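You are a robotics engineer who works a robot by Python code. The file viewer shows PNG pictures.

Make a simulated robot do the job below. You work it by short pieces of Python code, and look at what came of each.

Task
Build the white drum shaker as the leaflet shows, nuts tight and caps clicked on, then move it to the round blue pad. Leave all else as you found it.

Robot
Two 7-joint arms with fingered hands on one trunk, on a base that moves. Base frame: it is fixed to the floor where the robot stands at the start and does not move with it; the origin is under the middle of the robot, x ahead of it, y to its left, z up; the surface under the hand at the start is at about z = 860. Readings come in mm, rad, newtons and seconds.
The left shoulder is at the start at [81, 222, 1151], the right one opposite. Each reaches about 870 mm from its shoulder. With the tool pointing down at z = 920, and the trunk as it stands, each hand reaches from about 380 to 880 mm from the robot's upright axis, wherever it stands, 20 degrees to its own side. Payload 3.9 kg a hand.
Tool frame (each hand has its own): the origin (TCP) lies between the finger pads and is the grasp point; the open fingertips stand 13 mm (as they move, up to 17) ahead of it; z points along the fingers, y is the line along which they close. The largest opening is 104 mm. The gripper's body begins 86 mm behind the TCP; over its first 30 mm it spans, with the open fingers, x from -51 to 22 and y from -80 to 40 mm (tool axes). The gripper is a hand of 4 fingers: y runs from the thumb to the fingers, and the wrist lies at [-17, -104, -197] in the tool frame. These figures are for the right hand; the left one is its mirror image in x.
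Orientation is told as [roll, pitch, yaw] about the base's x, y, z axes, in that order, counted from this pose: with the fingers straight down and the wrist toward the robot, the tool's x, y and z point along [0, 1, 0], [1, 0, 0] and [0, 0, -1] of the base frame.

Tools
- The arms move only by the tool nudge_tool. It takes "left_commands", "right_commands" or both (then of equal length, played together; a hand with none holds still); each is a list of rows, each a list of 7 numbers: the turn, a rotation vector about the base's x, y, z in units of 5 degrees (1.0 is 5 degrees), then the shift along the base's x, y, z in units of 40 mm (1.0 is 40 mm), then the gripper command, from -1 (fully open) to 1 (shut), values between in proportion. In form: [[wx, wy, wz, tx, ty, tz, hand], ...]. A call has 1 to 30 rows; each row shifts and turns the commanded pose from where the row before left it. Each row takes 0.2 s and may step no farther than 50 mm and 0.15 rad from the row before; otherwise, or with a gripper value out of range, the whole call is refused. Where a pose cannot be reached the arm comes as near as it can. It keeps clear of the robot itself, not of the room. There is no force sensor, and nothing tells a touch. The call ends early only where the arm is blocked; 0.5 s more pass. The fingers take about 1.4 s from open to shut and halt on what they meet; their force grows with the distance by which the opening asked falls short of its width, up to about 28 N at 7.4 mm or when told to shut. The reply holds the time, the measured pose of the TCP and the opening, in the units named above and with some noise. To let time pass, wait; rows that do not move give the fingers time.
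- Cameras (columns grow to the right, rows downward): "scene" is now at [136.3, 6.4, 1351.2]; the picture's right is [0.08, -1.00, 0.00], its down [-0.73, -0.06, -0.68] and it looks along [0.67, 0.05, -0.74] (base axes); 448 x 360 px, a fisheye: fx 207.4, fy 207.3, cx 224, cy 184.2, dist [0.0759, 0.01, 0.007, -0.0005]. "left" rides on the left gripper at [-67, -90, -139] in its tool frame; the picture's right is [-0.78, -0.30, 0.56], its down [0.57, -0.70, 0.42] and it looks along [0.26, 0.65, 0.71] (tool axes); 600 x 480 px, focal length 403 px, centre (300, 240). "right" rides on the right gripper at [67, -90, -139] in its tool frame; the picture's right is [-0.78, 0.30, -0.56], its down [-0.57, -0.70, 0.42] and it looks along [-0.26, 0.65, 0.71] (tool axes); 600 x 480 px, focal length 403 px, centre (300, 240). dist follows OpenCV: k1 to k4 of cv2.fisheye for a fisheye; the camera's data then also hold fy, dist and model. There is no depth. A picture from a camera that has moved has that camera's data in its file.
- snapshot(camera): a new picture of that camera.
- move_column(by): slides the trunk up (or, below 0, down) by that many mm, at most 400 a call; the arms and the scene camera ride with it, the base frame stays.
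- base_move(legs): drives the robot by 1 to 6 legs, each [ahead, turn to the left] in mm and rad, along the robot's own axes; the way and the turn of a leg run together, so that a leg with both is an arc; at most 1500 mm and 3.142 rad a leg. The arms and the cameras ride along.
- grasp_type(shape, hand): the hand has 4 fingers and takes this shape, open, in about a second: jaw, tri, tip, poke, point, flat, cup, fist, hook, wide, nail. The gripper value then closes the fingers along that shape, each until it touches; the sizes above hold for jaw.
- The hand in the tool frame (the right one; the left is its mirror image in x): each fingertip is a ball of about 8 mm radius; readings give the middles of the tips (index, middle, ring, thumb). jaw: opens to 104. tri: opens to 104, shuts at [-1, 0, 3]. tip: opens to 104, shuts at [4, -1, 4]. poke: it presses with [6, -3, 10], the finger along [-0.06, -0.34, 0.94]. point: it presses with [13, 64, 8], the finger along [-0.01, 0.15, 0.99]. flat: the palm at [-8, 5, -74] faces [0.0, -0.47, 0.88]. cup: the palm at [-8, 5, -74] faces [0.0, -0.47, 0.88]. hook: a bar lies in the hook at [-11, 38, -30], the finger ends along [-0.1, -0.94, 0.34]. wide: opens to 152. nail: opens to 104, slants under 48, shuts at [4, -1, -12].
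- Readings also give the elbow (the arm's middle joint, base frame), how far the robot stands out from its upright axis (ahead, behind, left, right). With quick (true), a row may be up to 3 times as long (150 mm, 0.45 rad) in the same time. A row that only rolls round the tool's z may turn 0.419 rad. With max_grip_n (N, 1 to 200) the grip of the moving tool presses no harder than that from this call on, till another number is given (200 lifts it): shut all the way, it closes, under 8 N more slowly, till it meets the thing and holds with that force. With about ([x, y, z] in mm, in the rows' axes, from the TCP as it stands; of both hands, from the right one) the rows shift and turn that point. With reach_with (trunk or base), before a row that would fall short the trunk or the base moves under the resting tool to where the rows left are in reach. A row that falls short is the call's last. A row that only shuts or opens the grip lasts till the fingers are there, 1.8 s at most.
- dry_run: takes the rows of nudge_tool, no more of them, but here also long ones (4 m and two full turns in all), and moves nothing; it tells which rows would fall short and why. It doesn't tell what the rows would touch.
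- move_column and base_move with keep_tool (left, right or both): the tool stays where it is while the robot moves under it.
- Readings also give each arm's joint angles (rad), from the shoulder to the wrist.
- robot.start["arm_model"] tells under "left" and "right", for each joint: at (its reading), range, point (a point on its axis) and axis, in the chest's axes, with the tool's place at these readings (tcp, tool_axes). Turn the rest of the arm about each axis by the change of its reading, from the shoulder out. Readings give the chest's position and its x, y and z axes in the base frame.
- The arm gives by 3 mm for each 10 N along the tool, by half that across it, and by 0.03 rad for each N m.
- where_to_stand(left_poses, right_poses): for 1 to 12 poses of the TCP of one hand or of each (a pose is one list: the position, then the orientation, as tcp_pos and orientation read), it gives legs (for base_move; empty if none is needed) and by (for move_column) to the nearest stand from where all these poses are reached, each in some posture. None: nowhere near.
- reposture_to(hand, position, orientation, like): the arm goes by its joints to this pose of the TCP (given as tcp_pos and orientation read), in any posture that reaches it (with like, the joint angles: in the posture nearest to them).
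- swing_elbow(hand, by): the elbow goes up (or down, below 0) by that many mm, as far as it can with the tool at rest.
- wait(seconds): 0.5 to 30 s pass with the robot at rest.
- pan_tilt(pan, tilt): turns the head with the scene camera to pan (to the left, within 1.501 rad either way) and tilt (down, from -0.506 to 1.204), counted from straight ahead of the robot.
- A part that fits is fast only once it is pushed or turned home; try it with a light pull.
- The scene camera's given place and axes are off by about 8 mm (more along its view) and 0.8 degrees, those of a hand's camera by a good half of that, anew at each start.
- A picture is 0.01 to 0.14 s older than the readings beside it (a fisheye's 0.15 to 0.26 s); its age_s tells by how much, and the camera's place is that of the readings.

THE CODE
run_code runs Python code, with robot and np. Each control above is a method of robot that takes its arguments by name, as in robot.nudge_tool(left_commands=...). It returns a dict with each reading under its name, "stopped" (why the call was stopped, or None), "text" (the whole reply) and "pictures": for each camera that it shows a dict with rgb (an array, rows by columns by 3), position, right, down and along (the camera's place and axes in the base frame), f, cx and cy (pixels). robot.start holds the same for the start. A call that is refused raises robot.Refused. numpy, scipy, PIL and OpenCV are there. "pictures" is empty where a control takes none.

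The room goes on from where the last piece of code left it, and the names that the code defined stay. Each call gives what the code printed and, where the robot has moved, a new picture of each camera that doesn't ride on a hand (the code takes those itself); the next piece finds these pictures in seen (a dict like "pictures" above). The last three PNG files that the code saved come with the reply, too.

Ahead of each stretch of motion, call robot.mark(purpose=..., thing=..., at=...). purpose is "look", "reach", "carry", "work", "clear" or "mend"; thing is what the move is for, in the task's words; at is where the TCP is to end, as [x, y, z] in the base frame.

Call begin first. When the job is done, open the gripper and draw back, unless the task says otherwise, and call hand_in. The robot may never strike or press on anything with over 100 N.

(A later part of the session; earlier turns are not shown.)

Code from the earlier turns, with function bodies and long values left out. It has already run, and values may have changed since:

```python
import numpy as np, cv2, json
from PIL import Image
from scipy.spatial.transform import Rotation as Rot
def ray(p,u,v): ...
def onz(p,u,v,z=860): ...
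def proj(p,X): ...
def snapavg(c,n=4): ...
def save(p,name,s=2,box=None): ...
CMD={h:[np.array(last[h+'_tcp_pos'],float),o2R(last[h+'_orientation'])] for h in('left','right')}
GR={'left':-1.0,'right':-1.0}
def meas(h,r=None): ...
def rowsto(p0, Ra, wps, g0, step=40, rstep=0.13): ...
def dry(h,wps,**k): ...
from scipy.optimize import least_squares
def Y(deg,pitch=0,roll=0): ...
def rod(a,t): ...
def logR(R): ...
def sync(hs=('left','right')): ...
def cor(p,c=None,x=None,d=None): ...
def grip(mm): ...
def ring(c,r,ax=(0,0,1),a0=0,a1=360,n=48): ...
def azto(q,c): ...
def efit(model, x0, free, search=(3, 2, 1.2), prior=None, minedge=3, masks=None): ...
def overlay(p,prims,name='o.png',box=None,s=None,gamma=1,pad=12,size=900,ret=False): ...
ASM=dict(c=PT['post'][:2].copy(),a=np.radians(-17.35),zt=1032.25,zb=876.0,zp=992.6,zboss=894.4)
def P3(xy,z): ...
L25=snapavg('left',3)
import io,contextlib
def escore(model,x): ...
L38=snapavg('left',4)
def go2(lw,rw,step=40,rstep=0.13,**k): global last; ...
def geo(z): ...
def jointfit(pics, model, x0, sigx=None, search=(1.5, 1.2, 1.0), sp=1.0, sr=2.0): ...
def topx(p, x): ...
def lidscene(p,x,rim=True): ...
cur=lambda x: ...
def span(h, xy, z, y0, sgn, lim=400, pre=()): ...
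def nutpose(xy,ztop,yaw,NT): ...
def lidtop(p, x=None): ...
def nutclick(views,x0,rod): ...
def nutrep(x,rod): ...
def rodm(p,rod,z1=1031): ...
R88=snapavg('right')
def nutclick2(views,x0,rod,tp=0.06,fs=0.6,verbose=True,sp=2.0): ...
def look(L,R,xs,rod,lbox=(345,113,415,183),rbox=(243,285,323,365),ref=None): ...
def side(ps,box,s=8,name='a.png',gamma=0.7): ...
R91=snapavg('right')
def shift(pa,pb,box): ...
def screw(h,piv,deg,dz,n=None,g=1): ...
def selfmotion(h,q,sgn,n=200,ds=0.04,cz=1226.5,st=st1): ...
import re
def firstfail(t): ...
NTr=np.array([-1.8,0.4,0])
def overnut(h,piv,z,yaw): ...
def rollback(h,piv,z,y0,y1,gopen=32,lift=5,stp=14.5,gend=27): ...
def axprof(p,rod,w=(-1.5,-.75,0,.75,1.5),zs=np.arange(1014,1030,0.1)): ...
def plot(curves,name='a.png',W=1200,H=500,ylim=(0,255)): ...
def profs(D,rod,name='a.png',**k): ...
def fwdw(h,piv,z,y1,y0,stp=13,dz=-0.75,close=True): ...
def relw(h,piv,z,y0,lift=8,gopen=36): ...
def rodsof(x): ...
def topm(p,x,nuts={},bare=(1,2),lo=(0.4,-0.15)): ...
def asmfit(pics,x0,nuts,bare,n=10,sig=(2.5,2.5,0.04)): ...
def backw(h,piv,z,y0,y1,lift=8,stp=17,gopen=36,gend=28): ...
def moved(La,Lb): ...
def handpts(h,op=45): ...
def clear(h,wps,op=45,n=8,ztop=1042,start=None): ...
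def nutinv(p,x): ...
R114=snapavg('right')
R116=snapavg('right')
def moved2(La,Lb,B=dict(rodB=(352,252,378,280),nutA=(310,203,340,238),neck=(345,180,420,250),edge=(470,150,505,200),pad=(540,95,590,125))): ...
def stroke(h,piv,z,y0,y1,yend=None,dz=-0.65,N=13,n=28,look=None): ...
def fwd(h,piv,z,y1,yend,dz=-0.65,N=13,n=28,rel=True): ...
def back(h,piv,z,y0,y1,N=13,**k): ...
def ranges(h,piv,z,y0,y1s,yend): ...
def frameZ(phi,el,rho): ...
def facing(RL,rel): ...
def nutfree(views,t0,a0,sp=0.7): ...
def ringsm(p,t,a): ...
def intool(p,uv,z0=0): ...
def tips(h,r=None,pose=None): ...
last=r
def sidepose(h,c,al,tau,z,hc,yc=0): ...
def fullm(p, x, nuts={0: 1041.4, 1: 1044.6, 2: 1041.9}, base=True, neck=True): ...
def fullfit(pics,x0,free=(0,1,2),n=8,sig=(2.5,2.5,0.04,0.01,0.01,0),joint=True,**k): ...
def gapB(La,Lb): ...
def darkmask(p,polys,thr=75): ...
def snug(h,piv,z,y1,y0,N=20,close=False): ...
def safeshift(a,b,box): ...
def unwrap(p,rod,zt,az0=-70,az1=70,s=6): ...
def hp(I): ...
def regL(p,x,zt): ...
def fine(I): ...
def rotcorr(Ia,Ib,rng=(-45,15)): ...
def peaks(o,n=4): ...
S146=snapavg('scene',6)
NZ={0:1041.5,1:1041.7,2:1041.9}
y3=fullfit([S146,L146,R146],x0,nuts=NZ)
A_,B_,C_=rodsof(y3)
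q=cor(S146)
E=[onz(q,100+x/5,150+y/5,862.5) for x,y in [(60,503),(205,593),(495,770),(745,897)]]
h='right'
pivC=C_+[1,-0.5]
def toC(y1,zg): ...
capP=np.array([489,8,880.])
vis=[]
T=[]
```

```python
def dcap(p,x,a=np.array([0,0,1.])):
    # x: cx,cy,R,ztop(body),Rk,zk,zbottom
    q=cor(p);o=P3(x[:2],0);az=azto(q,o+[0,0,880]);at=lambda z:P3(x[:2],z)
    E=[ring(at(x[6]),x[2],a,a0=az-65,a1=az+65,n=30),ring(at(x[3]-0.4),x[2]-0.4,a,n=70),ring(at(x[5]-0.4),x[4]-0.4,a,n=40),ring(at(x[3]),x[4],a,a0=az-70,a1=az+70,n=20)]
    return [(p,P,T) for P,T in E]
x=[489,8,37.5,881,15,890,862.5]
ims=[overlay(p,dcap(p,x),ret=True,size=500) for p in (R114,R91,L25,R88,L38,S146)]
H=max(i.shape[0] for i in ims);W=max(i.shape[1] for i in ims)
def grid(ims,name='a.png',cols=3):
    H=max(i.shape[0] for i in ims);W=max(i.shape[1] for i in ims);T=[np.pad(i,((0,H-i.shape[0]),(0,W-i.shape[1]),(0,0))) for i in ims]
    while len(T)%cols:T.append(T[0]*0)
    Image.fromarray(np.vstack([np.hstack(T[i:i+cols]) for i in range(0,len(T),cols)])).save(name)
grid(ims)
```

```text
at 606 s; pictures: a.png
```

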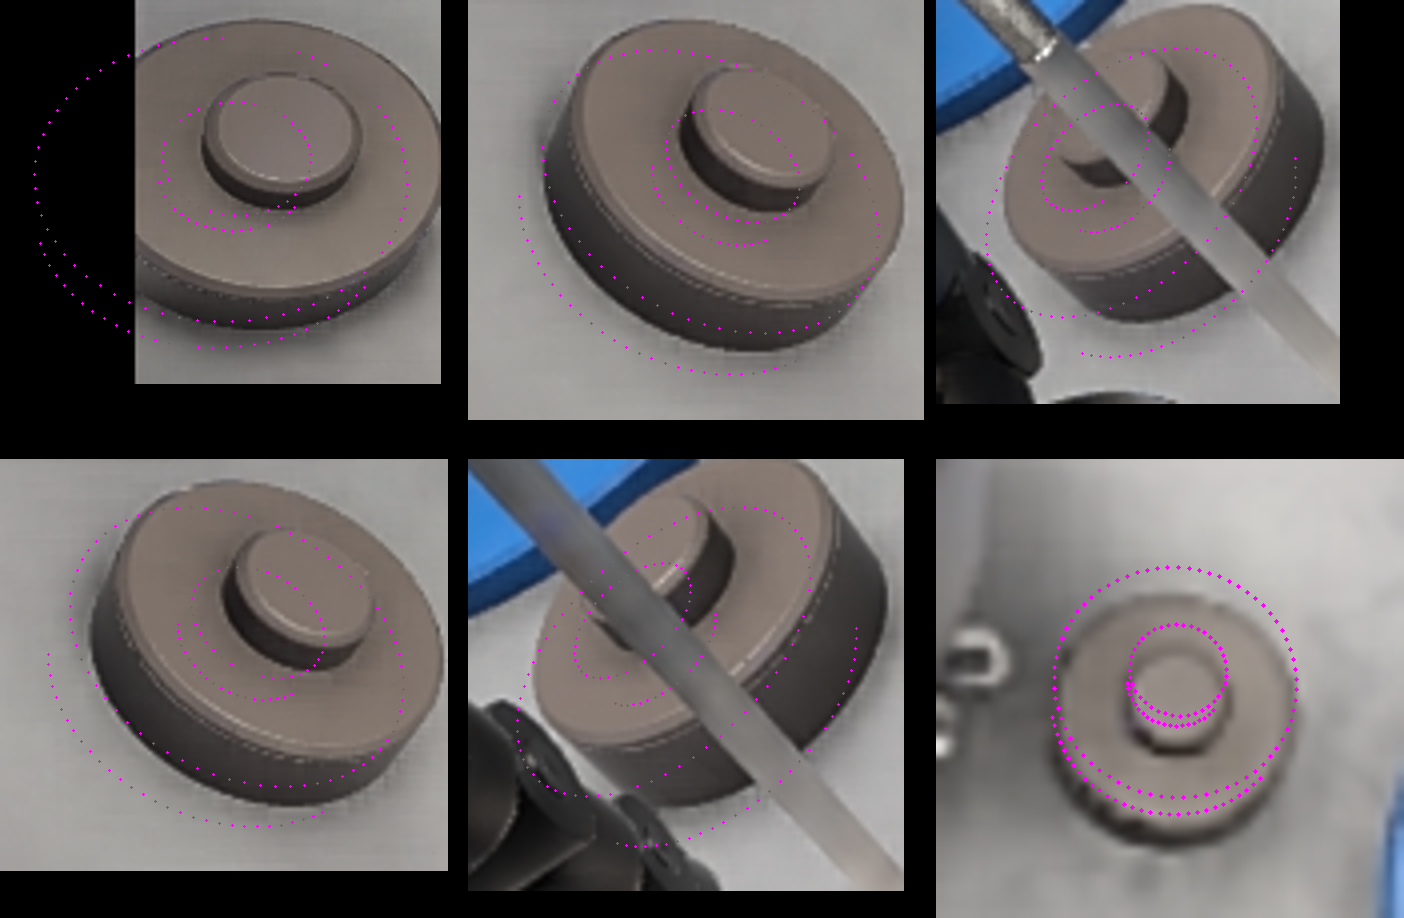

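```python
pics=[R114,R91,L25,R88,L38,R116]
rg=np.random.default_rng(0);out=[]
model=lambda x:sum([dcap(p,x) for p in pics+[S146]],[])
for i in range(14):
    x=np.array([478,7,38,883,15.5,892,862.5])+rg.normal(size=7)*[1.5,1.5,0.5,1.5,0.3,1.5,0]
    with contextlib.redirect_stdout(io.StringIO()):x=efit(model,x,[0,1,2,3,4,5],search=(4,2.5,1.5))
    out.append((escore(model,x),x))
out.sort(key=lambda t:-t[0]);print([(round(s),x.round(2).tolist()) for s,x in out[:4]]);x=out[0][1]
y=jointfit(pics,lambda p,y:dcap(p,np.r_[y,862.5]),x[:6]);DC=np.r_[y,862.5];print(DC)
grid([overlay(p,dcap(p,DC),ret=True,size=500) for p in (R114,R91,L25,R88,L38,S146)])
```

```text
[(15034, [478.87, 7.13, 37.58, 885.77, 15.2, 895.93, 862.5]), (15033, [478.98, 6.97, 37.62, 885.6, 15.31, 895.8, 862.5]), (15031, [478.84, 7.17, 37.57, 885.8, 15.22, 896.14, 862.5]), (15029, [478.88, 7.1, 37.58, 885.72, 15.21, 895.79, 862.5])]
  joint n 650 inl 522 [[0.6, 1.1, -0.4, -1.2, 0.5, -0.8], [0.4, 0.1, -0.1, -0.0, 0.6, 0.1], [-0.2, -0.4, -0.3, 0.6, -0.2, -0.1], [-0.7, -0.3, -0.0, 0.5, -1.1, -0.1], [-0.2, 0.1, 0.6, -0.8, 0.2, 0.1], [0.2, -0.5, 0.4, 0.1, 0.5, -0.0]]
[478.8    6.38  37.73 885.3   15.31 895.59 862.5 ]
at 606 s; pictures: a.png
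```

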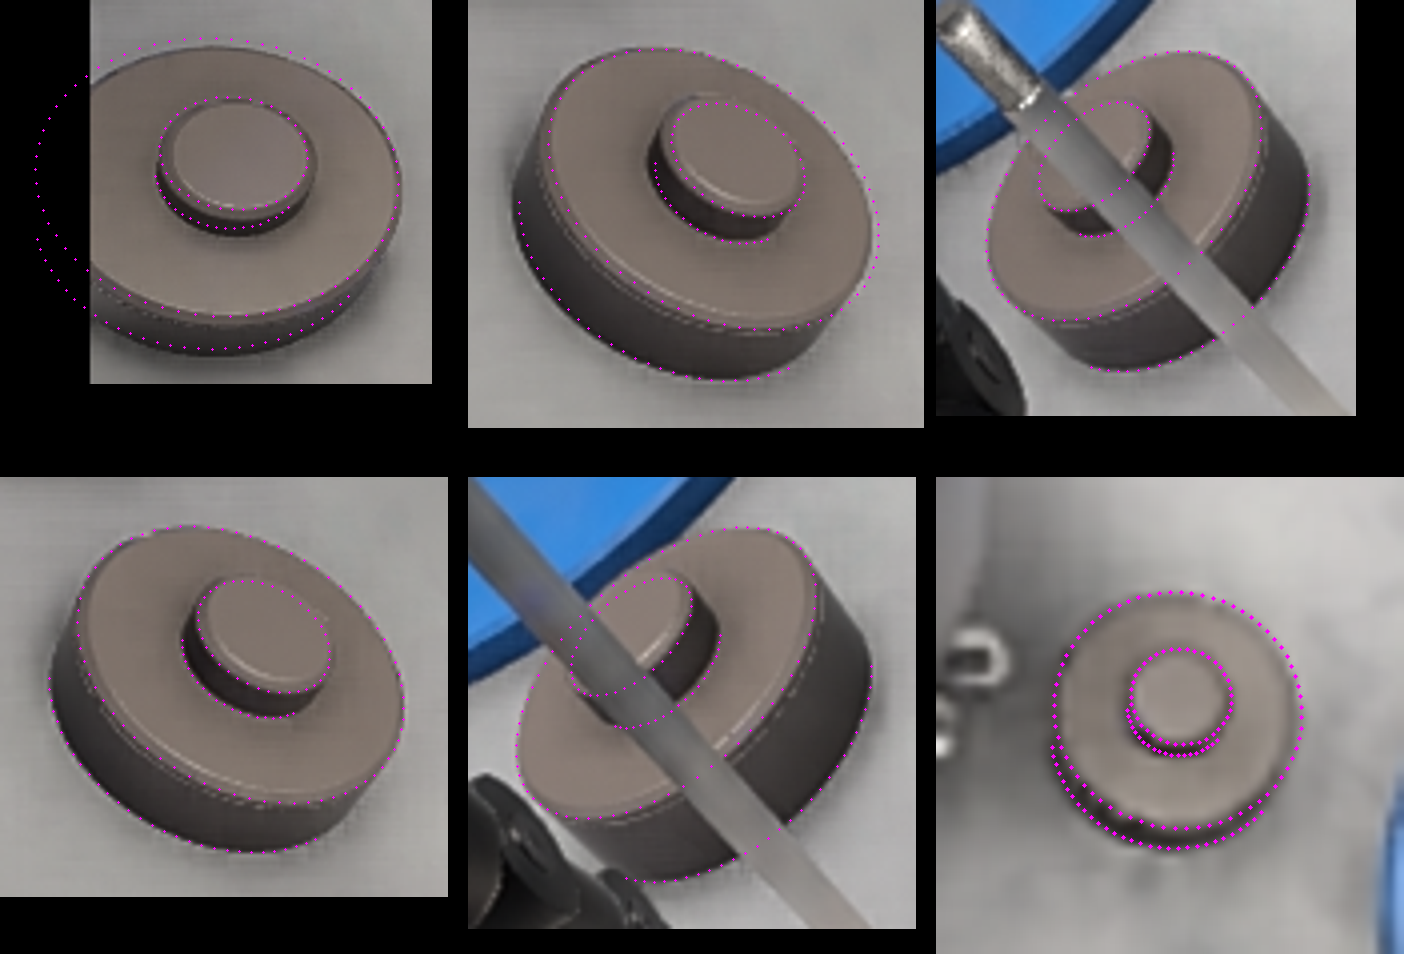

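```python
hd=np.array([np.cos(0.1),np.sin(0.1)])
piv0=pivC.copy()
for d in(40,60,80,110):
    pivC=piv0+d*hd
    w=toC(170,1039.6);ys=np.linspace(170,-75,19)[1:]
    f=firstfail(dry(h,w+[overnut(h,pivC,1039.6,y) for y in ys],rstep=0.6));print(d,f,f and ys[f[0]-13])
pivC=piv0
print(robot.start['arm_model']['right'])
```

```text
40 (30, "(row 30: the arm would meet the robot's body; short by 1.0 mm and 0.26") -75.0
60 (30, "(row 30: the arm would meet the robot's body; short by 0.0 mm and 0.17") -75.0
80 (30, "(row 30: the arm would meet the robot's body; short by 0.0 mm and 0.10") -75.0
110 None None
{'at': [0.93375, 1.18997, -0.392, 2.00189, -1.99491, 1.65056, -2.33857], 'range': [[-1.15192, 2.96706], [-0.40143, 2.56563], [-2.56563, 2.56563], [0.03491, 2.51327], [-2.86234, 2.86234], [-2.00713, 2.00713], [-3.00197, 3.00197]], 'point': [[69.8, -153.6, 0.1], [86.3, -220.6, 8.0], [130.2, -294.6, -3.1], [256.1, -455.5, -15.0], [334.7, -395.4, 39.8], [416.2, -186.4, 124.5], [449.3, -186.4, 80.6]], 'axis': [[-0.0001, -0.9553, 0.2955], [-0.5947, -0.2375, -0.768], [0.506, -0.853, -0.128], [-0.3501, -0.3387, 0.8734], [0.5047, 0.7172, 0.4805], [-0.5751, 0.6944, -0.4325], [0.6015, 0.0006, -0.7988]], 'slides': [False, False, False, False, False, False, False], 'tcp': [520.6, -169.5, -72.0], 'tool_axes': [[-0.0005, 1.0, 0.0004], [1.0, 0.0005, -0.0003], [-0.0003, 0.0004, -1.0]]}
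at 609 s; pictures: scene
```

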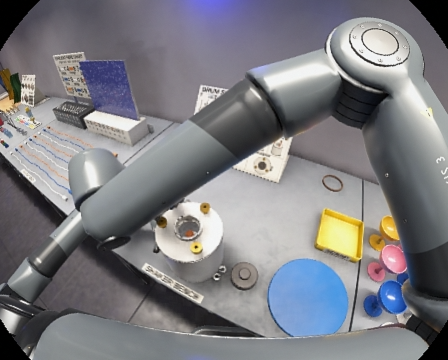

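```python
AM={h:{k:np.array(v,float) for k,v in robot.start['arm_model'][h].items()} for h in('left','right')}
def fkc(h,q):
    m=AM[h];Rm=np.eye(3);t=np.zeros(3);pts=[];axs=[]
    for i in range(7):
        a=m['axis'][i]/np.linalg.norm(m['axis'][i]);D=Rot.from_rotvec(a*(q[i]-m['at'][i])).as_matrix();P=m['point'][i]
        pts.append(Rm@P+t);axs.append(Rm@a)
        t=t+Rm@(P-D@P);Rm=Rm@D
    return Rm@m['tcp']+t,Rm@m['tool_axes'].T,np.array(pts),np.array(axs)
def chest(x,y,hdg,z=1225.7): 
    Rz=rod([0,0,1],hdg);return np.array([x,y,z])+Rz@[-3,-2.3,0],Rz
def fkw(h,q,ch):
    p,R,P,A=fkc(h,q);return ch[0]+ch[1]@p,ch[1]@R,ch[0]+P@ch[1].T
ch0=(np.array(last['chest position']),np.array(last['chest axes']).T)
for h in AM:
    p,R,P=fkw(h,last[h+'_joint angles'],ch0);print(h,p-meas(h)[0],logR(R@meas(h)[1].T),P[3],last[h+'_elbow'],AM[h]['at'],AM[h]['range'].tolist())
def ik(h,p,R,ch,q0,w=1.0):
    rng=AM[h]['range'];pc=ch[1].T@(p-ch[0]);Rc_=ch[1].T@R;mid=rng.mean(1);hw=(rng[:,1]-rng[:,0])/2
    def f(q):
        a,B,_,_=fkc(h,q);return np.r_[a-pc,300*Rot.from_matrix(B@Rc_.T).as_rotvec(),w*((q-mid)/hw)**3]
    s=least_squares(f,np.clip(q0,rng[:,0]+1e-3,rng[:,1]-1e-3),bounds=(rng[:,0],rng[:,1]));q=s.x
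    return q,np.linalg.norm(s.fun[:6]),np.minimum(q-rng[:,0],rng[:,1]-q).min()
```

```text
left [0.14 0.77 0.44] [-0.  0. -0.] [ 212.16  477.04 1057.55] [214.0, 473.7, 1056.3] [ 0.58  1.3  -0.04  2.14  1.23 -1.65  0.72] [[-1.15192, 2.96706], [-0.40143, 2.56563], [-2.56563, 2.56563], [0.03491, 2.51327], [-2.86234, 2.86234], [-2.00713, 2.00713], [-3.00197, 3.00197]]
right [-0.29  0.75  0.01] [ 0.  0. -0.] [ 506.4   -78.23 1387.85] [507.6, -79.7, 1387.2] [ 0.93  1.19 -0.39  2.   -1.99  1.65 -2.34] [[-1.15192, 2.96706], [-0.40143, 2.56563], [-2.56563, 2.56563], [0.03491, 2.51327], [-2.86234, 2.86234], [-2.00713, 2.00713], [-3.00197, 3.00197]]
at 609 s; pictures: none, as the robot has not moved
```

```python
save(S146,'a.png',s=5,box=(250,180,448,360))
q=cor(S146)
def padm(p,x): return [(p,*ring(P3(x[:2],x[3]),x[2],n=90))]
xp=efit(lambda x:padm(S146,x),[450,-179,116,870],[0,1,2],search=(5,3,2,1.2));print(xp)
overlay(S146,padm(S146,xp),'b.png')
```

```text
fit n 77 inl 61 med 0.21
[ 438.72 -179.34  114.48  870.  ]
b.png (257, 246, 360, 352) 8
at 609 s; pictures: a.png, b.png
```

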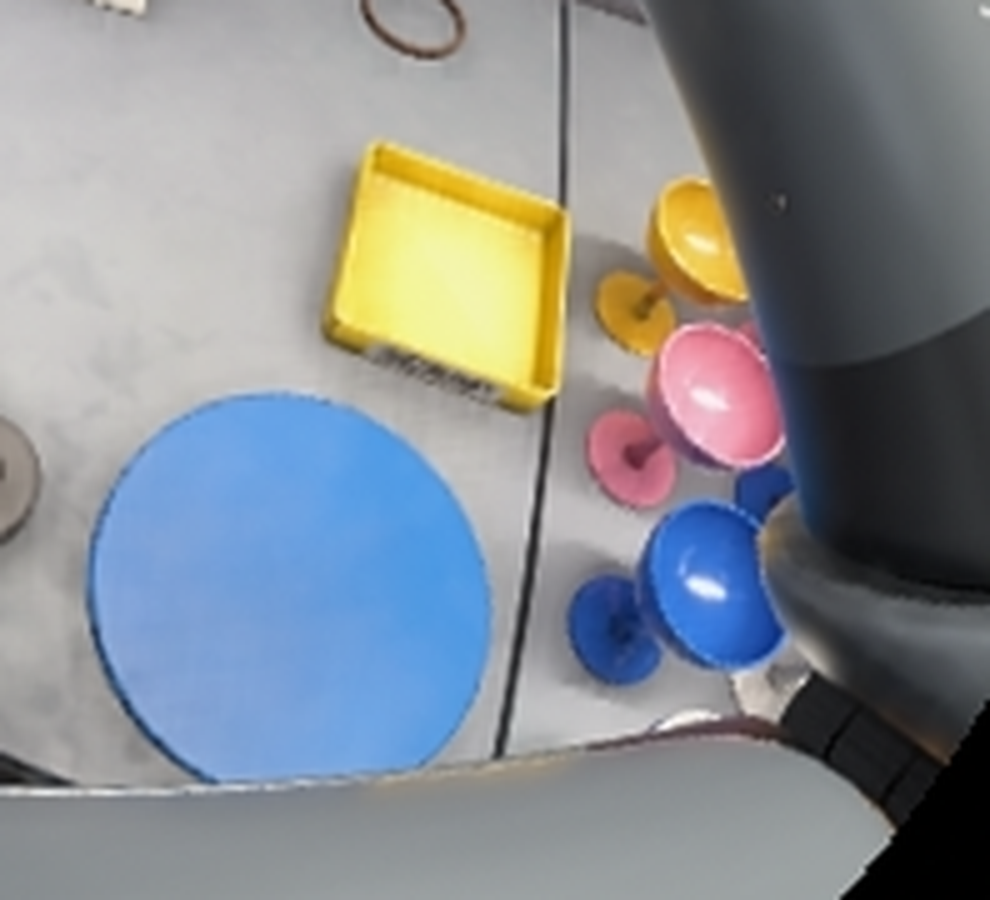

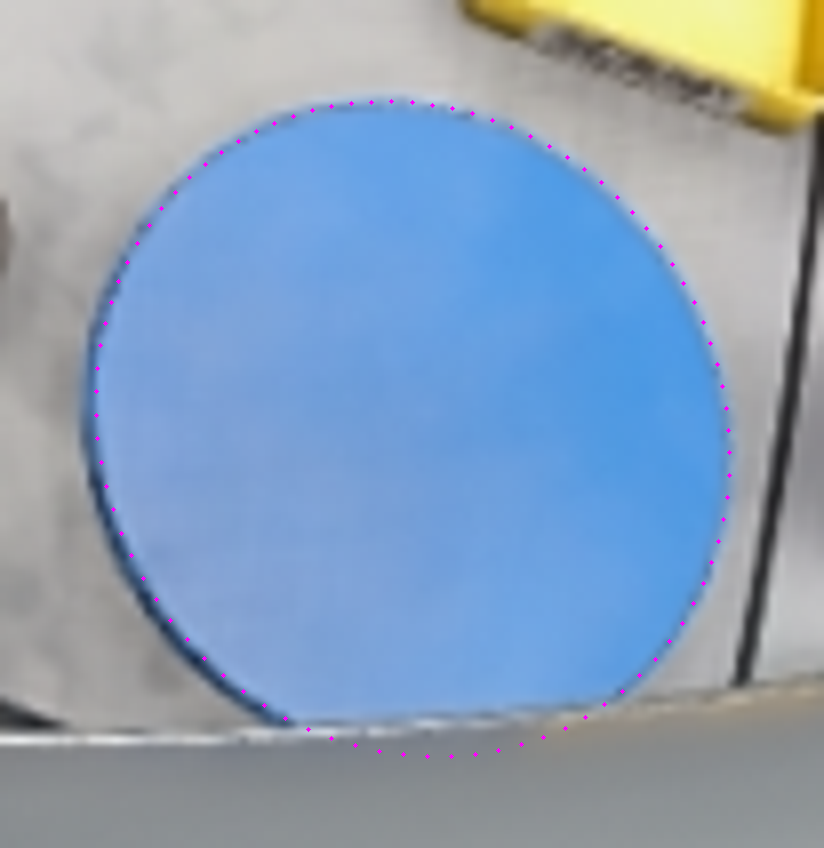

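```python
PAD=xp[:2].copy()
for nm,b,t in(('yel',(635,313),(712,238)),('pink',(632,460),(718,395)),('blue',(617,630),(716,582))):
    B=onz(q,250+b[0]/5,180+b[1]/5,865);d=ray(q,250+t[0]/5,180+t[1]/5);o=np.array(q['position']);s=((B-o)[:2]@d[:2])/(d[:2]@d[:2]);print(nm,B,o+s*d)
print([onz(q,250+x/5,180+y/5,862.5) for x,y in[(497,755),(562,100),(530,410),(325,335)]])
PALM=np.array([-8,5,-74.]);PN=np.array([0,-0.47,0.883]);PF=np.array([0,0.883,0.47])
def palmpose(h,c,z,hdg,gap=0,slide=0,tilt=0,splay=0):
    # hand at the drum's side; hdg: where the fingers point (deg); tilt: fingers down
    s=1 if h=='right' else -1;a=np.radians(hdg-s*splay)
    fw=np.array([np.cos(a),np.sin(a),0]);n=s*np.array([-np.sin(a),np.cos(a),0]);f=fw*np.cos(np.radians(tilt))-np.array([0,0,np.sin(np.radians(tilt))])
    y=0.883*f-0.47*n;zt=0.47*f+0.883*n;y/=np.linalg.norm(y);zt/=np.linalg.norm(zt);R=np.c_[np.cross(y,zt),y,zt]
    pal=P3(c,z)-n*(79.5+gap)+f*slide
    return pal-R@(PALM*[s,1,1]),R
def best(h,p,R,ch,seeds):
    o=[ik(h,p,R,ch,s) for s in seeds];return o
qn={'right':np.array([0.5,0.6,-0.3,1.9,-1.0,0.6,-2.0]),'left':np.array([0.2,0.7,-0.2,1.9,2.0,-0.7,0.3])}
for bx,by,hg in((168,12,0.1),(108,6,0.1),(60,0,0.1),(0,0,0)):
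    ch=chest(bx,by,hg);print('stand',bx,by)
    for h in('left','right'):
        for c,hdg in((ASM['c'],0),(PAD,-20)):
            p,R=palmpose(h,c,965,hdg,tilt=25)
            for s in ([0.3,0.7,-0.2,1.9,2.0,-0.7,0.3],[0.3,0.7,-0.2,1.9,-1.1,0.7,-2.7]):
                qq,e,m=ik(h,p,R,ch,s);print('  ',h,hdg,qq.round(2),round(e,1),round(m,2),fkw(h,qq,ch)[2][3].round())
```

```text
yel [ 632.05 -442.96  865.  ] [ 633.35 -442.02  959.49]
pink [ 524.43 -411.56  865.  ] [ 526.81 -410.29  957.51]
blue [ 418.1  -378.17  865.  ] [ 420.51 -377.4   958.06]
[array([ 350.28, -293.46,  862.5 ]), array([ 823.58, -437.03,  862.5 ]), array([ 556.98, -343.84,  862.5 ]), array([ 599.3 , -206.44,  862.5 ])]
stand 168 12
   left 0 [-0.23  1.47 -0.42  2.51  2.86  0.38  0.01] 6.9 0.0 [ 177.  524. 1184.]
   left 0 [ 0.21  1.6  -1.18  2.32 -1.24 -0.51 -2.22] 0.0 0.19 [ 220.  529. 1212.]
   left -20 [-0.32  0.17 -1.25  2.11 -0.49 -0.67  2.02] 0.0 0.4 [124. 247. 948.]
   left -20 [-0.62 -0.   -0.83  2.14 -2.86  0.64 -2.11] 0.0 0.0 [ 65. 188. 977.]
   right 0 [-0.11  0.42 -0.88  2.37  2.66  0.99 -0.7 ] 0.0 0.14 [ 253. -302.  952.]
   right 0 [ 1.06  0.61 -1.96  2.21 -0.45 -1.54 -2.56] 0.0 0.3 [ 525. -280. 1112.]
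   right -20 [-1.15  1.15 -0.34  2.51  1.5   0.74  0.82] 71.5 0.0 [  93. -453. 1199.]
   right -20 [-0.31  1.83 -1.31  2.49 -1.39 -1.27 -2.08] 0.0 0.02 [ 274. -492. 1272.]
stand 108 6
   left 0 [ 1.04  1.57 -1.66  2.46  2.61  0.6   0.55] 0.0 0.05 [ 240.  512. 1257.]
   left 0 [ 0.56  1.54 -1.41  2.19 -1.14 -0.47 -2.17] 0.0 0.32 [ 204.  520. 1211.]
   left -20 [-0.15  0.13 -1.14  2.05 -0.3  -0.71  1.99] 0.0 0.46 [118. 239. 937.]
   left -20 [-0.27  0.05 -0.76  2.05 -2.86  0.71 -1.82] 0.0 0.0 [ 96. 218. 941.]
   right 0 [ 0.06  0.4  -0.79  2.23  2.81  0.98 -0.7 ] 0.0 0.05 [ 247. -300.  953.]
   right 0 [ 1.22  0.65 -1.98  2.13 -0.34 -1.39 -2.46] 0.0 0.39 [ 485. -281. 1158.]
   right -20 [-1.12  0.66  0.12  2.51  2.86  0.14 -0.47] 36.6 0.0 [ -35. -377. 1130.]
   right -20 [-0.3   1.79 -1.1   2.48 -1.19 -1.13 -2.14] 0.0 0.04 [ 219. -499. 1263.]
stand 60 0
   left 0 [ 1.24  1.47 -1.8   2.32  2.63  0.57  0.64] 0.0 0.19 [ 228.  494. 1265.]
   left 0 [-0.15  0.9  -0.26  2.02 -2.06  0.37 -1.69] 0.0 0.49 [  71.  447. 1040.]
   left -20 [-0.01  0.12 -1.06  1.99 -0.16 -0.71  1.99] 0.0 0.52 [114. 236. 935.]
   left -20 [-0.02  0.11 -0.72  1.95 -2.8   0.71 -1.66] 0.0 0.06 [119. 239. 936.]
   right 0 [-0.14  0.02 -0.84  1.93 -0.64 -0.75  2.36] 0.0 0.42 [ 127. -204.  936.]
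   right 0 [ 1.3   0.66 -1.97  2.03 -0.28 -1.26 -2.41] 0.0 0.49 [ 444. -283. 1180.]
   right -20 [-0.9   0.88  0.08  2.51  2.86  0.4  -0.31] 25.2 0.0 [ -16. -436. 1114.]
   right -20 [-0.22  1.72 -1.01  2.43 -1.04 -1.03 -2.22] 0.0 0.08 [ 174. -507. 1244.]
stand 0 0
   left 0 [ 1.27  1.49 -1.81  2.21  2.63  0.53  0.73] 0.0 0.24 [ 213.  476. 1271.]
   left 0 [-0.08  0.97 -0.26  1.9  -2.02  0.32 -1.63] 0.0 0.61 [  77.  455. 1054.]
   left -20 [ 0.09  0.13 -0.91  1.92 -0.06 -0.7   1.99] 0.0 0.54 [111. 235. 939.]
   left -20 [ 0.14  0.18 -0.61  1.86 -2.74  0.69 -1.56] 0.0 0.13 [132. 254. 944.]
   right 0 [ 0.12 -0.01 -0.82  1.72 -0.48 -0.74  2.36] 0.0 0.39 [ 121. -200.  941.]
   right 0 [ 1.41  0.55 -1.98  1.8  -0.22 -1.03 -2.35] 0.0 0.58 [ 369. -280. 1200.]
   right -20 [ 0.1   1.55 -0.71  2.51  2.86  0.87  0.31] 0.0 0.0 [ 103. -513. 1204.]
   right -20 [ 0.41  1.58 -1.41  2.32 -0.83 -0.91 -2.35] 0.0 0.2 [ 123. -511. 1213.]
at 609 s; pictures: none, as the robot has not moved
```

```python
def ikp(h,p,R,ch,q0,elb=None):
    rng=AM[h]['range'];pc=ch[1].T@(p-ch[0]);Rc_=ch[1].T@R;mid=rng.mean(1);hw=(rng[:,1]-rng[:,0])/2;s_=1 if h=='left' else -1
    def f(q):
        a,B,P,_=fkc(h,q);return np.r_[a-pc,300*Rot.from_matrix(B@Rc_.T).as_rotvec(),((q-mid)/hw)**5,0.02*max(0,290-s_*P[3][1])]
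    s=least_squares(f,np.clip(q0,rng[:,0]+1e-3,rng[:,1]-1e-3),bounds=(rng[:,0],rng[:,1]));q=s.x
    return q,np.linalg.norm(s.fun[:6]),np.minimum(q-rng[:,0],rng[:,1]-q).min()
for bx,by,hg,cz in((0,18,-0.15,1226),(0,18,-0.15,1326),(20,18,-0.15,1350),(-60,25,-0.2,1250)):
    ch=chest(bx,by,hg,cz);print('stand',bx,by,cz)
    for h in('left','right'):
        for c,hdg in((ASM['c'],5),(PAD,-20)):
            p,R=palmpose(h,c,965,hdg,tilt=15)
            for s in ([0.3,0.7,-0.5,1.9,-0.6,-0.7,2.4],[0.8,0.9,-1.4,1.9,-0.5,-0.9,-2.4],[0.3,0.7,-0.2,1.9,2.6,0.7,0.]):
                qq,e,m=ikp(h,p,R,ch,s);print('  ',h,hdg,qq.round(2),round(e,1),round(m,2),fkw(h,qq,ch)[2][3].round())
```

```text
stand 0 18 1226
   left 5 [-0.42  0.47 -0.2   2.19  0.1  -0.33  1.96] 0.0 0.33 [ 19. 362. 980.]
   left 5 [ 0.53  1.57 -1.41  2.03 -1.14 -0.75 -2.05] 0.0 0.48 [ 213.  495. 1218.]
   left 5 [ 0.95  1.61 -1.65  2.33  2.44  0.86  0.73] 0.0 0.18 [ 239.  483. 1254.]
   left -20 [ 0.07  0.3  -0.91  1.88 -0.5  -0.48  2.44] 0.0 0.56 [149. 281. 945.]
   left -20 [ 1.25  0.7  -1.96  1.88 -0.67 -0.97 -2.37] 0.0 0.6 [ 391.  292. 1173.]
   left -20 [ 1.13  0.74 -1.55  2.07  2.81  0.93  0.27] 0.0 0.06 [ 382.  309. 1156.]
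   right 5 [ 0.46  0.25 -1.11  1.58 -0.64 -0.54  2.9 ] 0.0 0.1 [ 174. -270.  975.]
   right 5 [ 1.1   0.46 -1.71  1.6  -0.6  -0.81 -2.58] 0.0 0.42 [ 296. -308. 1112.]
   right 5 [ 1.06  0.47 -1.39  1.76  2.86  0.81  0.08] 3.7 0.0 [ 294. -312. 1111.]
   right -20 [-0.47  0.33 -0.4   2.23 -0.24 -0.36  2.06] 0.0 0.28 [ -95. -274.  970.]
   right -20 [ 0.73  1.41 -1.68  2.16 -0.98 -0.96 -2.3 ] 0.0 0.35 [ 106. -497. 1193.]
   right -20 [ 1.02  1.42 -1.7   2.43  2.56  1.07  0.56] 0.0 0.09 [ 137. -492. 1230.]
stand 0 18 1326
   left 5 [-0.41  0.34 -0.21  1.94  0.36 -0.14  1.56] 0.0 0.57 [  17.  326. 1064.]
   left 5 [ 0.37  1.3  -1.33  1.72 -1.34 -0.76 -1.96] 0.0 0.79 [ 217.  477. 1236.]
   left 5 [ 0.21  1.3  -1.    2.06  2.2   0.7   0.62] 0.0 0.45 [ 195.  484. 1231.]
   left -20 [-0.05  0.14 -0.77  1.52 -1.03 -0.1   2.81] 0.1 0.2 [ 107.  246. 1036.]
   left -20 [ 0.93  0.58 -1.83  1.55 -0.95 -0.85 -2.31] 0.0 0.69 [ 353.  289. 1182.]
   left -20 [ 0.74  0.62 -1.41  1.83  2.5   0.74  0.2 ] 0.0 0.36 [ 324.  313. 1154.]
   right 5 [ 0.09 -0.12 -0.69  1.2  -1.34 -0.04  3.  ] 0.4 0.0 [  89. -168. 1044.]
   right 5 [ 0.77  0.31 -1.53  1.25 -1.02 -0.61 -2.49] 0.0 0.52 [ 241. -281. 1125.]
   right 5 [ 0.71  0.33 -1.24  1.53  2.58  0.59 -0.01] 0.0 0.29 [ 233. -288. 1120.]
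   right -20 [-0.47  0.22 -0.36  1.88 -0.5  -0.04  2.24] 0.0 0.62 [ -89. -243. 1062.]
   right -20 [ 0.52  1.18 -1.57  1.83 -1.17 -0.94 -2.19] 0.0 0.68 [ 108. -476. 1217.]
   right -20 [ 0.18  1.14 -1.    2.15  2.29  0.77  0.36] 0.0 0.36 [  51. -472. 1190.]
stand 20 18 1350
   left 5 [-0.45  0.34 -0.24  1.91  0.39 -0.07  1.52] 0.0 0.6 [  24.  326. 1093.]
   left 5 [ 0.29  1.25 -1.3   1.68 -1.41 -0.78 -1.95] 0.0 0.83 [ 226.  475. 1243.]
   left 5 [-0.04  1.16 -0.78  2.03  2.09  0.59  0.56] 0.0 0.48 [ 170.  479. 1216.]
   left -20 [-0.2   0.   -0.7   1.5  -0.81 -0.02  2.37] 0.1 0.4 [  81.  213. 1062.]
   left -20 [ 0.85  0.55 -1.81  1.5  -1.02 -0.86 -2.32] 0.0 0.69 [ 357.  289. 1182.]
   left -20 [ 0.59  0.58 -1.34  1.81  2.41  0.69  0.14] 0.0 0.45 [ 311.  317. 1146.]
   right 5 [-0.07 -0.26 -0.65  1.23 -0.73 -0.01  2.16] 0.2 0.14 [  72. -126. 1074.]
   right 5 [ 0.69  0.29 -1.51  1.22 -1.13 -0.61 -2.45] 0.0 0.55 [ 243. -278. 1133.]
   right 5 [ 0.63  0.31 -1.25  1.52  2.47  0.58  0.02] 0.0 0.39 [ 234. -285. 1128.]
   right -20 [-0.53  0.18 -0.36  1.89 -0.19 -0.01  1.88] 0.0 0.58 [ -82. -229. 1091.]
   right -20 [ 0.41  1.14 -1.52  1.78 -1.25 -0.94 -2.17] 0.0 0.73 [ 111. -471. 1223.]
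   right -20 [-0.04  1.04 -0.85  2.12  2.16  0.66  0.33] 0.0 0.4 [  27. -452. 1185.]
stand -60 25 1250
   left 5 [-0.28  0.34 -0.1   2.03  0.33 -0.37  1.66] 0.0 0.49 [ 12. 329. 980.]
   left 5 [ 0.58  1.47 -1.4   1.83 -1.14 -0.69 -1.98] 0.0 0.69 [ 194.  481. 1219.]
   left 5 [ 0.91  1.5  -1.58  2.13  2.45  0.81  0.78] 0.0 0.38 [ 220.  468. 1256.]
   left -20 [ 0.16  0.29 -0.81  1.7  -0.46 -0.37  2.49] 0.0 0.51 [131. 271. 974.]
   left -20 [ 1.16  0.73 -1.87  1.67 -0.76 -0.81 -2.29] 0.0 0.7 [ 336.  293. 1178.]
   left -20 [ 1.18  0.74 -1.61  1.89  2.75  0.83  0.42] 0.0 0.11 [ 340.  291. 1191.]
   right 5 [ 0.57  0.11 -1.05  1.25 -0.71 -0.34  3.  ] 0.1 0.0 [ 132. -233. 1012.]
   right 5 [ 0.99  0.3  -1.55  1.25 -0.76 -0.53 -2.56] 0.0 0.44 [ 213. -277. 1100.]
   right 5 [ 1.06  0.33 -1.34  1.45  2.86  0.58  0.05] 0.0 0.0 [ 226. -281. 1124.]
   right -20 [-0.23  0.27 -0.41  2.   -0.15 -0.36  2.  ] 0.0 0.52 [ -96. -265.  970.]
   right -20 [ 0.88  1.22 -1.71  1.91 -0.92 -0.86 -2.25] 0.0 0.6 [  76. -476. 1194.]
   right -20 [ 1.    1.23 -1.59  2.16  2.61  0.92  0.54] 0.0 0.25 [  93. -474. 1221.]
at 609 s; pictures: none, as the robot has not moved
```

```python
for dzt in(60,100,140):
    w=toC(170,1039.6-dzt);ys=np.linspace(170,-60,19)[1:]
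    f=firstfail(dry(h:='right',w+[overnut(h,pivC,1039.6-dzt,y) for y in ys],rstep=0.6));print(dzt,f,f and ys[f[0]-13])
SV=np.array([793.1,520.8])
ql=[0.58,1.3,-0.04,2.14,1.23,-1.65,0.72]
for bx,by,hg,cz in((168,14,0.1,1226),(168,14,0.1,1326),(123,9,0.1,1226),(0,18,-0.15,1226),(0,18,-0.15,1326)):
    ch=chest(bx,by,hg,cz);print('stand',bx,by,cz)
    for nm,P,yaws in(('sieve',P3(SV,882),(0,25)),('neck',P3(ASM['c'],1041),(-60,-30,0))):
        for yw in yaws:
            qq,e,m=ikp('left',P,Y(yw),ch,ql);print('   L',nm,yw,qq.round(2),round(e,1),round(m,2))
    for nm,P,yaws in(('cap',P3(DC[:2],893),(-20,20,60)),('neck',P3(ASM['c'],1055),(20,60))):
        for yw in yaws:
            qq,e,m=ikp('right',P,Y(yw),ch,[1,1,-0.6,2,1.3,-1.6,1.5]);print('   R',nm,yw,qq.round(2),round(e,1),round(m,2))
```

```text
60 (24, "(row 24: the arm would meet the robot's body; short by 1.0 mm and 0.07") 16.666666666666657
100 (29, '(row 29: joint 6, 7 at its end (1 is at the shoulder); short by 1.0 mm') -47.22222222222223
140 (29, '(row 29: joint 6, 7 at its end (1 is at the shoulder); short by 1.0 mm') -47.22222222222223
stand 168 14 1226
   L sieve 0 [ 0.61  1.09 -0.68  1.31  1.16 -0.79  0.16] 0.0 1.21
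   L sieve 25 [ 0.71  1.17 -0.96  1.4   0.82 -0.82  0.96] 0.0 1.11
   L neck -60 [ 0.24  0.29 -0.16  2.51  0.96 -2.01 -0.18] 31.9 0.0
   L neck -30 [-0.04 -0.4  -0.49  2.51 -0.28 -2.01 -0.44] 31.0 0.0
   L neck 0 [-0.12 -0.4  -0.71  2.51 -0.71 -1.93 -0.04] 9.0 0.0
   R cap -20 [ 1.11  0.66 -1.82  2.51  0.48 -2.    2.57] 0.0 0.0
   R cap 20 [-0.37  0.32 -1.02  2.46 -0.5  -1.45  0.57] 0.0 0.05
   R cap 60 [-0.51 -0.   -0.73  2.51  0.01 -1.54 -0.51] 0.3 0.0
   R neck 20 [ 1.61  0.61 -1.43  2.4   0.94 -1.59  1.91] 0.0 0.11
   R neck 60 [ 0.96  0.54 -1.02  2.4   0.78 -1.54  0.83] 0.0 0.12
stand 168 14 1326
   L sieve 0 [ 0.55  0.8  -0.52  1.01  1.02 -0.72 -0.06] 0.0 0.98
   L sieve 25 [ 0.58  0.89 -0.81  1.12  0.63 -0.71  0.86] 0.0 1.08
   L neck -60 [-0.15 -0.   -0.29  2.51  0.49 -1.9  -0.64] 0.3 0.0
   L neck -30 [-0.42 -0.4  -0.52  2.51 -0.2  -1.71 -0.61] 2.1 0.0
   L neck 0 [-0.38 -0.01 -0.73  2.51 -0.47 -1.58  0.24] 0.3 0.0
   R cap -20 [-0.22  0.32 -1.15  2.05 -0.71 -1.64  1.49] 0.0 0.37
   R cap 20 [-0.4   0.43 -0.98  2.22 -0.5  -1.14  0.74] 0.0 0.29
   R cap 60 [-0.45  0.32 -0.73  2.31  0.16 -1.15 -0.33] 0.0 0.2
   R neck 20 [ 1.21  0.49 -1.54  2.29  0.5  -1.66  1.79] 0.0 0.22
   R neck 60 [ 0.56  0.4  -1.09  2.29  0.39 -1.49  0.57] 0.0 0.22
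stand 123 9 1226
   L sieve 0 [ 0.77  0.91 -0.66  1.    1.16 -0.83 -0.02] 0.0 0.96
   L sieve 25 [ 0.82  1.   -0.95  1.13  0.87 -0.82  0.81] 0.0 1.1
   L neck -60 [ 0.3   0.78 -0.22  2.51  1.21 -1.59 -0.03] 0.0 0.0
   L neck -30 [ 0.18  0.03 -0.34  2.51  0.24 -2.01 -0.04] 11.1 0.0
   L neck 0 [ 0.1  -0.16 -0.54  2.47 -0.39 -2.01  0.18] 0.3 0.0
   R cap -20 [ 1.32  0.71 -1.86  2.45  0.63 -1.8   2.59] 0.0 0.06
   R cap 20 [-0.2   0.31 -0.93  2.39 -0.35 -1.5   0.59] 0.0 0.12
   R cap 60 [-0.19  0.29 -0.67  2.45  0.27 -1.48 -0.19] 0.0 0.06
   R neck 20 [ 1.61  0.65 -1.44  2.3   0.94 -1.5   1.8 ] 0.0 0.21
   R neck 60 [ 1.11  0.65 -1.06  2.29  0.9  -1.36  0.82] 0.0 0.22
stand 0 18 1226
   L sieve 0 [ 1.02  0.9  -0.91  0.36  1.59 -0.7  -0.33] 25.3 0.33
   L sieve 25 [ 1.1   0.86 -1.43  0.36  1.58 -0.61  0.43] 10.1 0.33
   L neck -60 [ 0.32  1.29 -0.19  2.27  1.48 -1.18 -0.06] 0.0 0.25
   L neck -30 [ 0.24  1.05 -0.18  2.4   0.94 -1.42  0.53] 0.0 0.11
   L neck 0 [ 0.39  1.12 -0.43  2.45  0.67 -1.63  1.17] 0.0 0.07
   R cap -20 [ 1.17  0.5  -1.56  1.97  0.54 -1.62  2.  ] 0.0 0.39
   R cap 20 [ 0.93  0.67 -1.37  2.05  0.41 -1.2   1.2 ] 0.0 0.46
   R cap 60 [ 0.81  0.68 -1.13  1.99  0.91 -0.98  0.18] 0.0 0.53
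   R neck 20 [ 1.59  0.36 -1.38  1.76  0.96 -1.26  1.35] 0.0 0.74
   R neck 60 [ 1.55  0.45 -1.32  1.71  1.32 -0.93  0.46] 0.0 0.81
stand 0 18 1326
   L sieve 0 [ 0.89  0.82 -0.91  0.36  1.59 -0.52 -0.32] 52.7 0.33
   L sieve 25 [ 0.98  0.79 -1.58  0.36  1.57 -0.4   0.61] 38.5 0.33
   L neck -60 [ 0.16  1.05 -0.27  2.2   1.2  -1.16 -0.17] 0.0 0.31
   L neck -30 [ 0.04  0.71 -0.24  2.3   0.59 -1.38  0.29] 0.0 0.21
   L neck 0 [ 0.04  0.26 -0.29  2.25 -0.05 -1.64  0.51] 0.0 0.26
   R cap -20 [ 0.86  0.38 -1.53  1.71  0.23 -1.52  1.88] 0.0 0.49
   R cap 20 [ 0.57  0.48 -1.25  1.8   0.15 -1.09  0.99] 0.0 0.72
   R cap 60 [ 0.62  0.54 -1.13  1.77  0.77 -0.88  0.02] 0.0 0.74
   R neck 20 [ 1.33  0.26 -1.43  1.67  0.68 -1.23  1.33] 0.0 0.66
   R neck 60 [ 1.33  0.36 -1.37  1.64  1.08 -0.87  0.45] 0.0 0.76
at 612 s; pictures: scene
```

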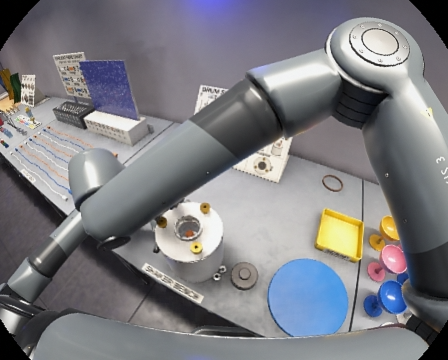

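```python
pl,Rl=CMD['left'];pr,Rr=CMD['right'];u=np.array([0.5,0.866,0])
robot.mark(purpose='clear',thing='thumb nut and drum',at=(pr+[0,0,24]).tolist())
r=go2([(pl+u*20,Rl,-1),(pl+u*80,Rl,-1)],[(pr+[0,0,12],Rr,grip(36)),(pr+[0,0,24],Rr,grip(36))],max_grip_n=13)
robot.mark(purpose='reach',thing='third thumb nut',at=P3(C_,1040).tolist())
last=robot.move_column(by=100,keep_tool='right');print(last['text'])
sync();print(CMD)
```

```text
left pos [587.3 260.  939.4] ori [-1.19, -0.002, -0.526] open 151.4 err [-3.07  3.17  2.4 ] rerr 0.004
right pos [ 542.5  214.2 1073.8] ori [0.0, -0.002, -0.393] open 35.3 err [-1.57 -0.21  0.2 ] rerr 0.009
time_s: 615.1
left_tcp_pos: [587.9, 257.8, 1038.6]
left_orientation: [-1.188, -0.004, -0.524]
left_opening: 151.4
left_shape: wide
left_fingertips: [[-14.6, 82.7, -13.8], [11.3, 84.8, -13.2], [37.6, 83.2, -17.2], [0.2, -83.7, -13.9]]
left_joint angles: [0.099, 0.96, -0.168, 1.7, 2.213, -1.304, -0.12]
left_elbow: [250.4, 475.2, 1157.4]
right_tcp_pos: [542.7, 214.5, 1073.5]
right_orientation: [-0.002, -0.002, -0.393]
right_opening: 35.3
right_shape: tri
right_fingertips: [[9.1, 24.8, 3.7], [-10.9, 24.3, 3.9], [-30.7, -6.2, -54.0], [0.1, -27.2, 2.9]]
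right_joint angles: [2.063, 0.113, -1.747, 1.871, 1.477, -1.468, 2.634]
right_elbow: [510.6, -51.7, 1450.4]
trunk travel left (down, up): [-779.0, 161.0]
robot x, y, heading: [169.2, 14.0, 0.099]
stands out: [554.0, 235.0, 530.0, 295.0]
chest position: [167.1, 11.4, 1326.0]
chest axes: [[0.9952, 0.0979, -0.0001], [-0.0979, 0.9952, -0.0002], [0.0001, 0.0002, 1.0]]
head pan, tilt: [0.077, 0.827]
{'left': [array([ 588.77,  259.38, 1038.2 ]), array([[ 0.19,  0.86, -0.46],
       [ 0.32, -0.5 , -0.8 ],
       [-0.93,  0.  , -0.37]])], 'right': [array([ 544.29,  214.96, 1073.77]), array([[ 0.38,  0.92,  0.  ],
       [ 0.92, -0.38, -0.  ],
       [-0.  ,  0.  , -1.  ]])]}
at 615 s; pictures: scene
```

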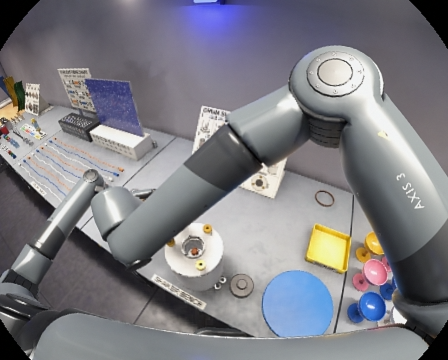

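```python
S147=snapavg('scene',5);L147=snapavg('left');R147=snapavg('right')
y4=fullfit([S147,L147,R147],y3,nuts=NZ,n=3,sig=(1,1,0.01,0,0,0))
overlay(L147,fullm(L147,y4,nuts=NZ),'a.png',box=(0,0,600,480),s=2);overlay(R147,fullm(R147,y4,nuts=NZ),'b.png',box=(0,0,600,480),s=2)
```

```text
[(19015, [519.42, 154.92, -0.474, 0.0, 0.0, 0.0]), (19013, [519.417, 154.915, -0.474, 0.0, 0.0, 0.0]), (19007, [519.417, 154.922, -0.473, 0.0, 0.0, 0.0])]
  joint n 833 inl 593 [[-1.1, 0.4, 0.9, -0.7, -1.8, 0.3], [0.2, -0.1, -0.0, 1.0, 0.6, 2.7], [0.0, 1.0, 1.5, 0.1, -0.3, -1.1]]
[519.19 154.55] [-27.28   0.     0.  ] 0.0 [array([574.29, 126.14]), array([516.24, 216.48]), array([467.03, 121.03])]
a.png (0, 0, 600, 480) 2
b.png (0, 0, 600, 480) 2
at 615 s; pictures: a.png, b.png
```

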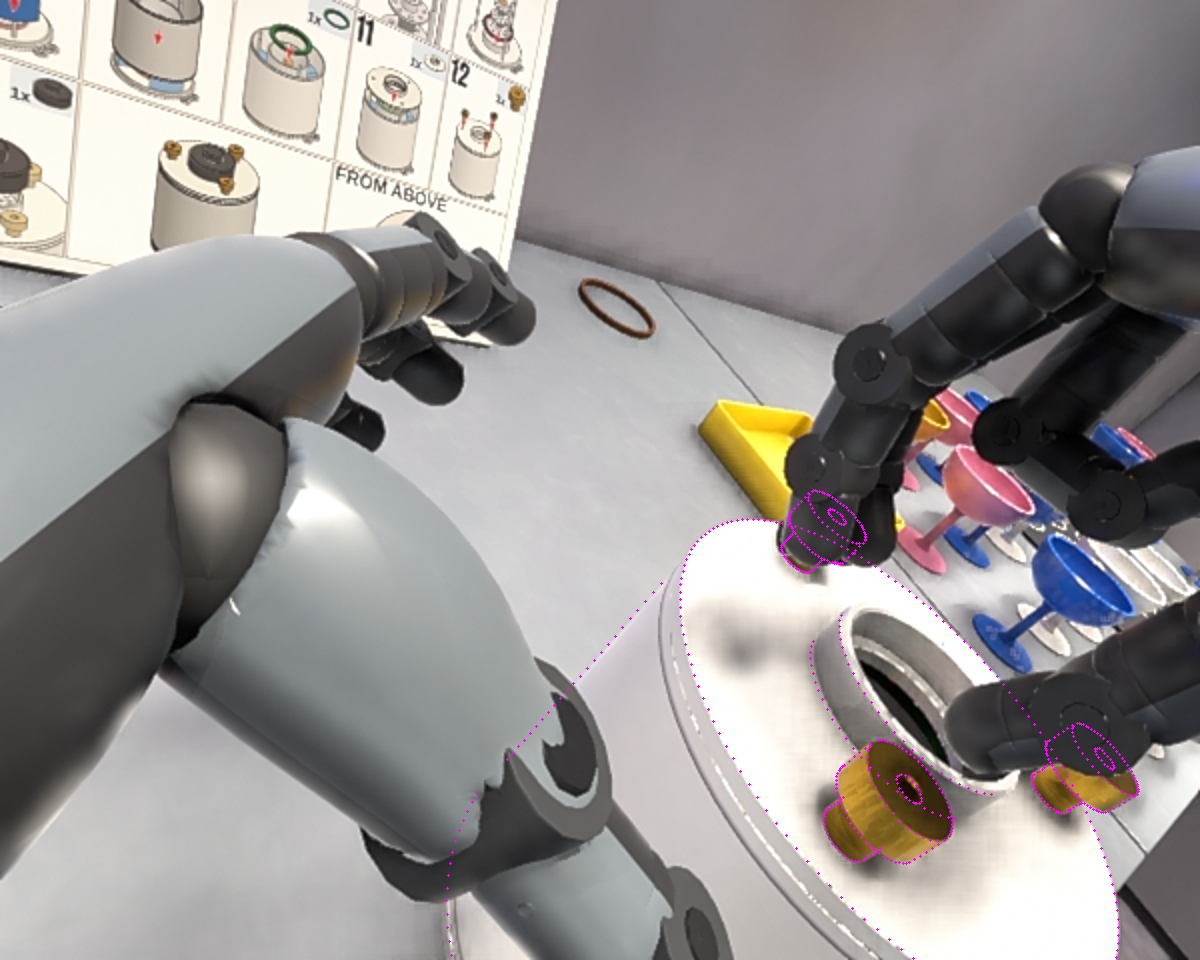

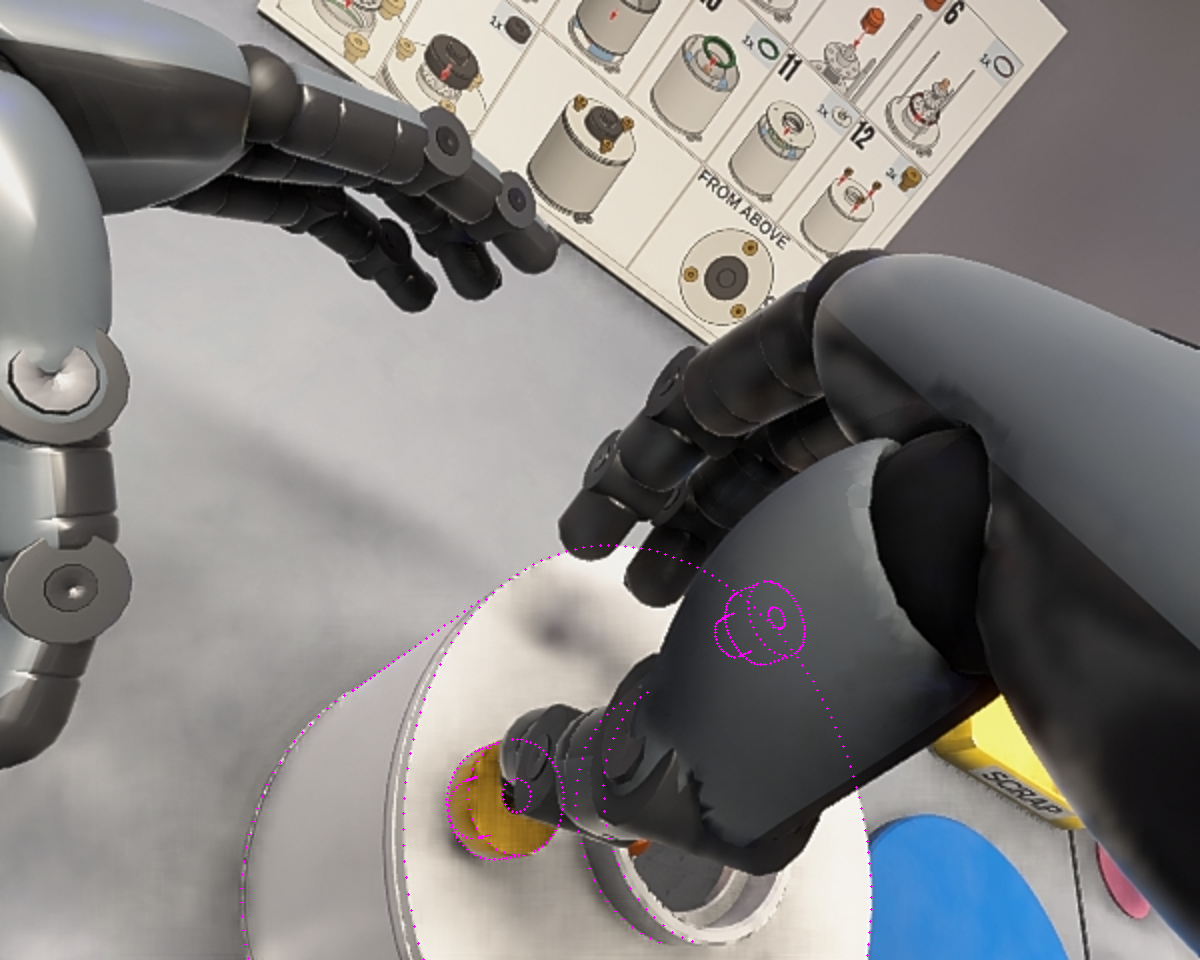

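```python
ASM['c']=(y3[:2]+y4[:2])/2;ASM['a']=(y3[2]+y4[2])/2;A_,B_,C_=rodsof(np.r_[ASM['c'],ASM['a']]);pivC=C_+[1,-0.3];h='right'
def toC(y1,zg):
    p,R=CMD['right'];w=[]
    n=10;p1,_=overnut(h,pivC,zg+14,y1)
    for i in range(1,n+1):
        s=i/n;w.append((p+(p1-p)*[min(1,s*1.15),min(1,s*1.15),s*s],Y(-22+(y1+22)*s),grip(36)))
    w.append((*overnut(h,pivC,zg,y1),grip(31)))
    return w
w=toC(168,1039.6);ys=np.linspace(168,-40,19)[1:]
print(dry(h,w+[overnut(h,pivC,1039.6,y) for y in ys],rstep=0.6))
rows=rowsto(*CMD[h],w,GR[h])[0];print(len(rows))
print(robot.dry_run(right_commands=rows[:30])['text'])
```

```text
right hand would fall short: row 29 (row 29: joint 6, 7 at its end (1 is at the shoulder); short by 1.0 mm and 0.07 rad; another posture of the arm reaches the last pose; with reach_with the robot looks for a place from which the rows are in reach)
right fingertips at the last pose, as now bent (base frame): [[493.0, 112.0, 1035.0], [480.0, 97.0, 1035.0], [443.0, 103.0, 1093.0], [447.0, 139.0, 1036.0]]
31
every row is in reach
right fingertips at the last pose, as now bent (base frame): [[441.0, 114.0, 1049.0], [446.0, 134.0, 1049.0], [481.0, 146.0, 1107.0], [494.0, 112.0, 1050.0]]
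at 615 s; pictures: scene
```

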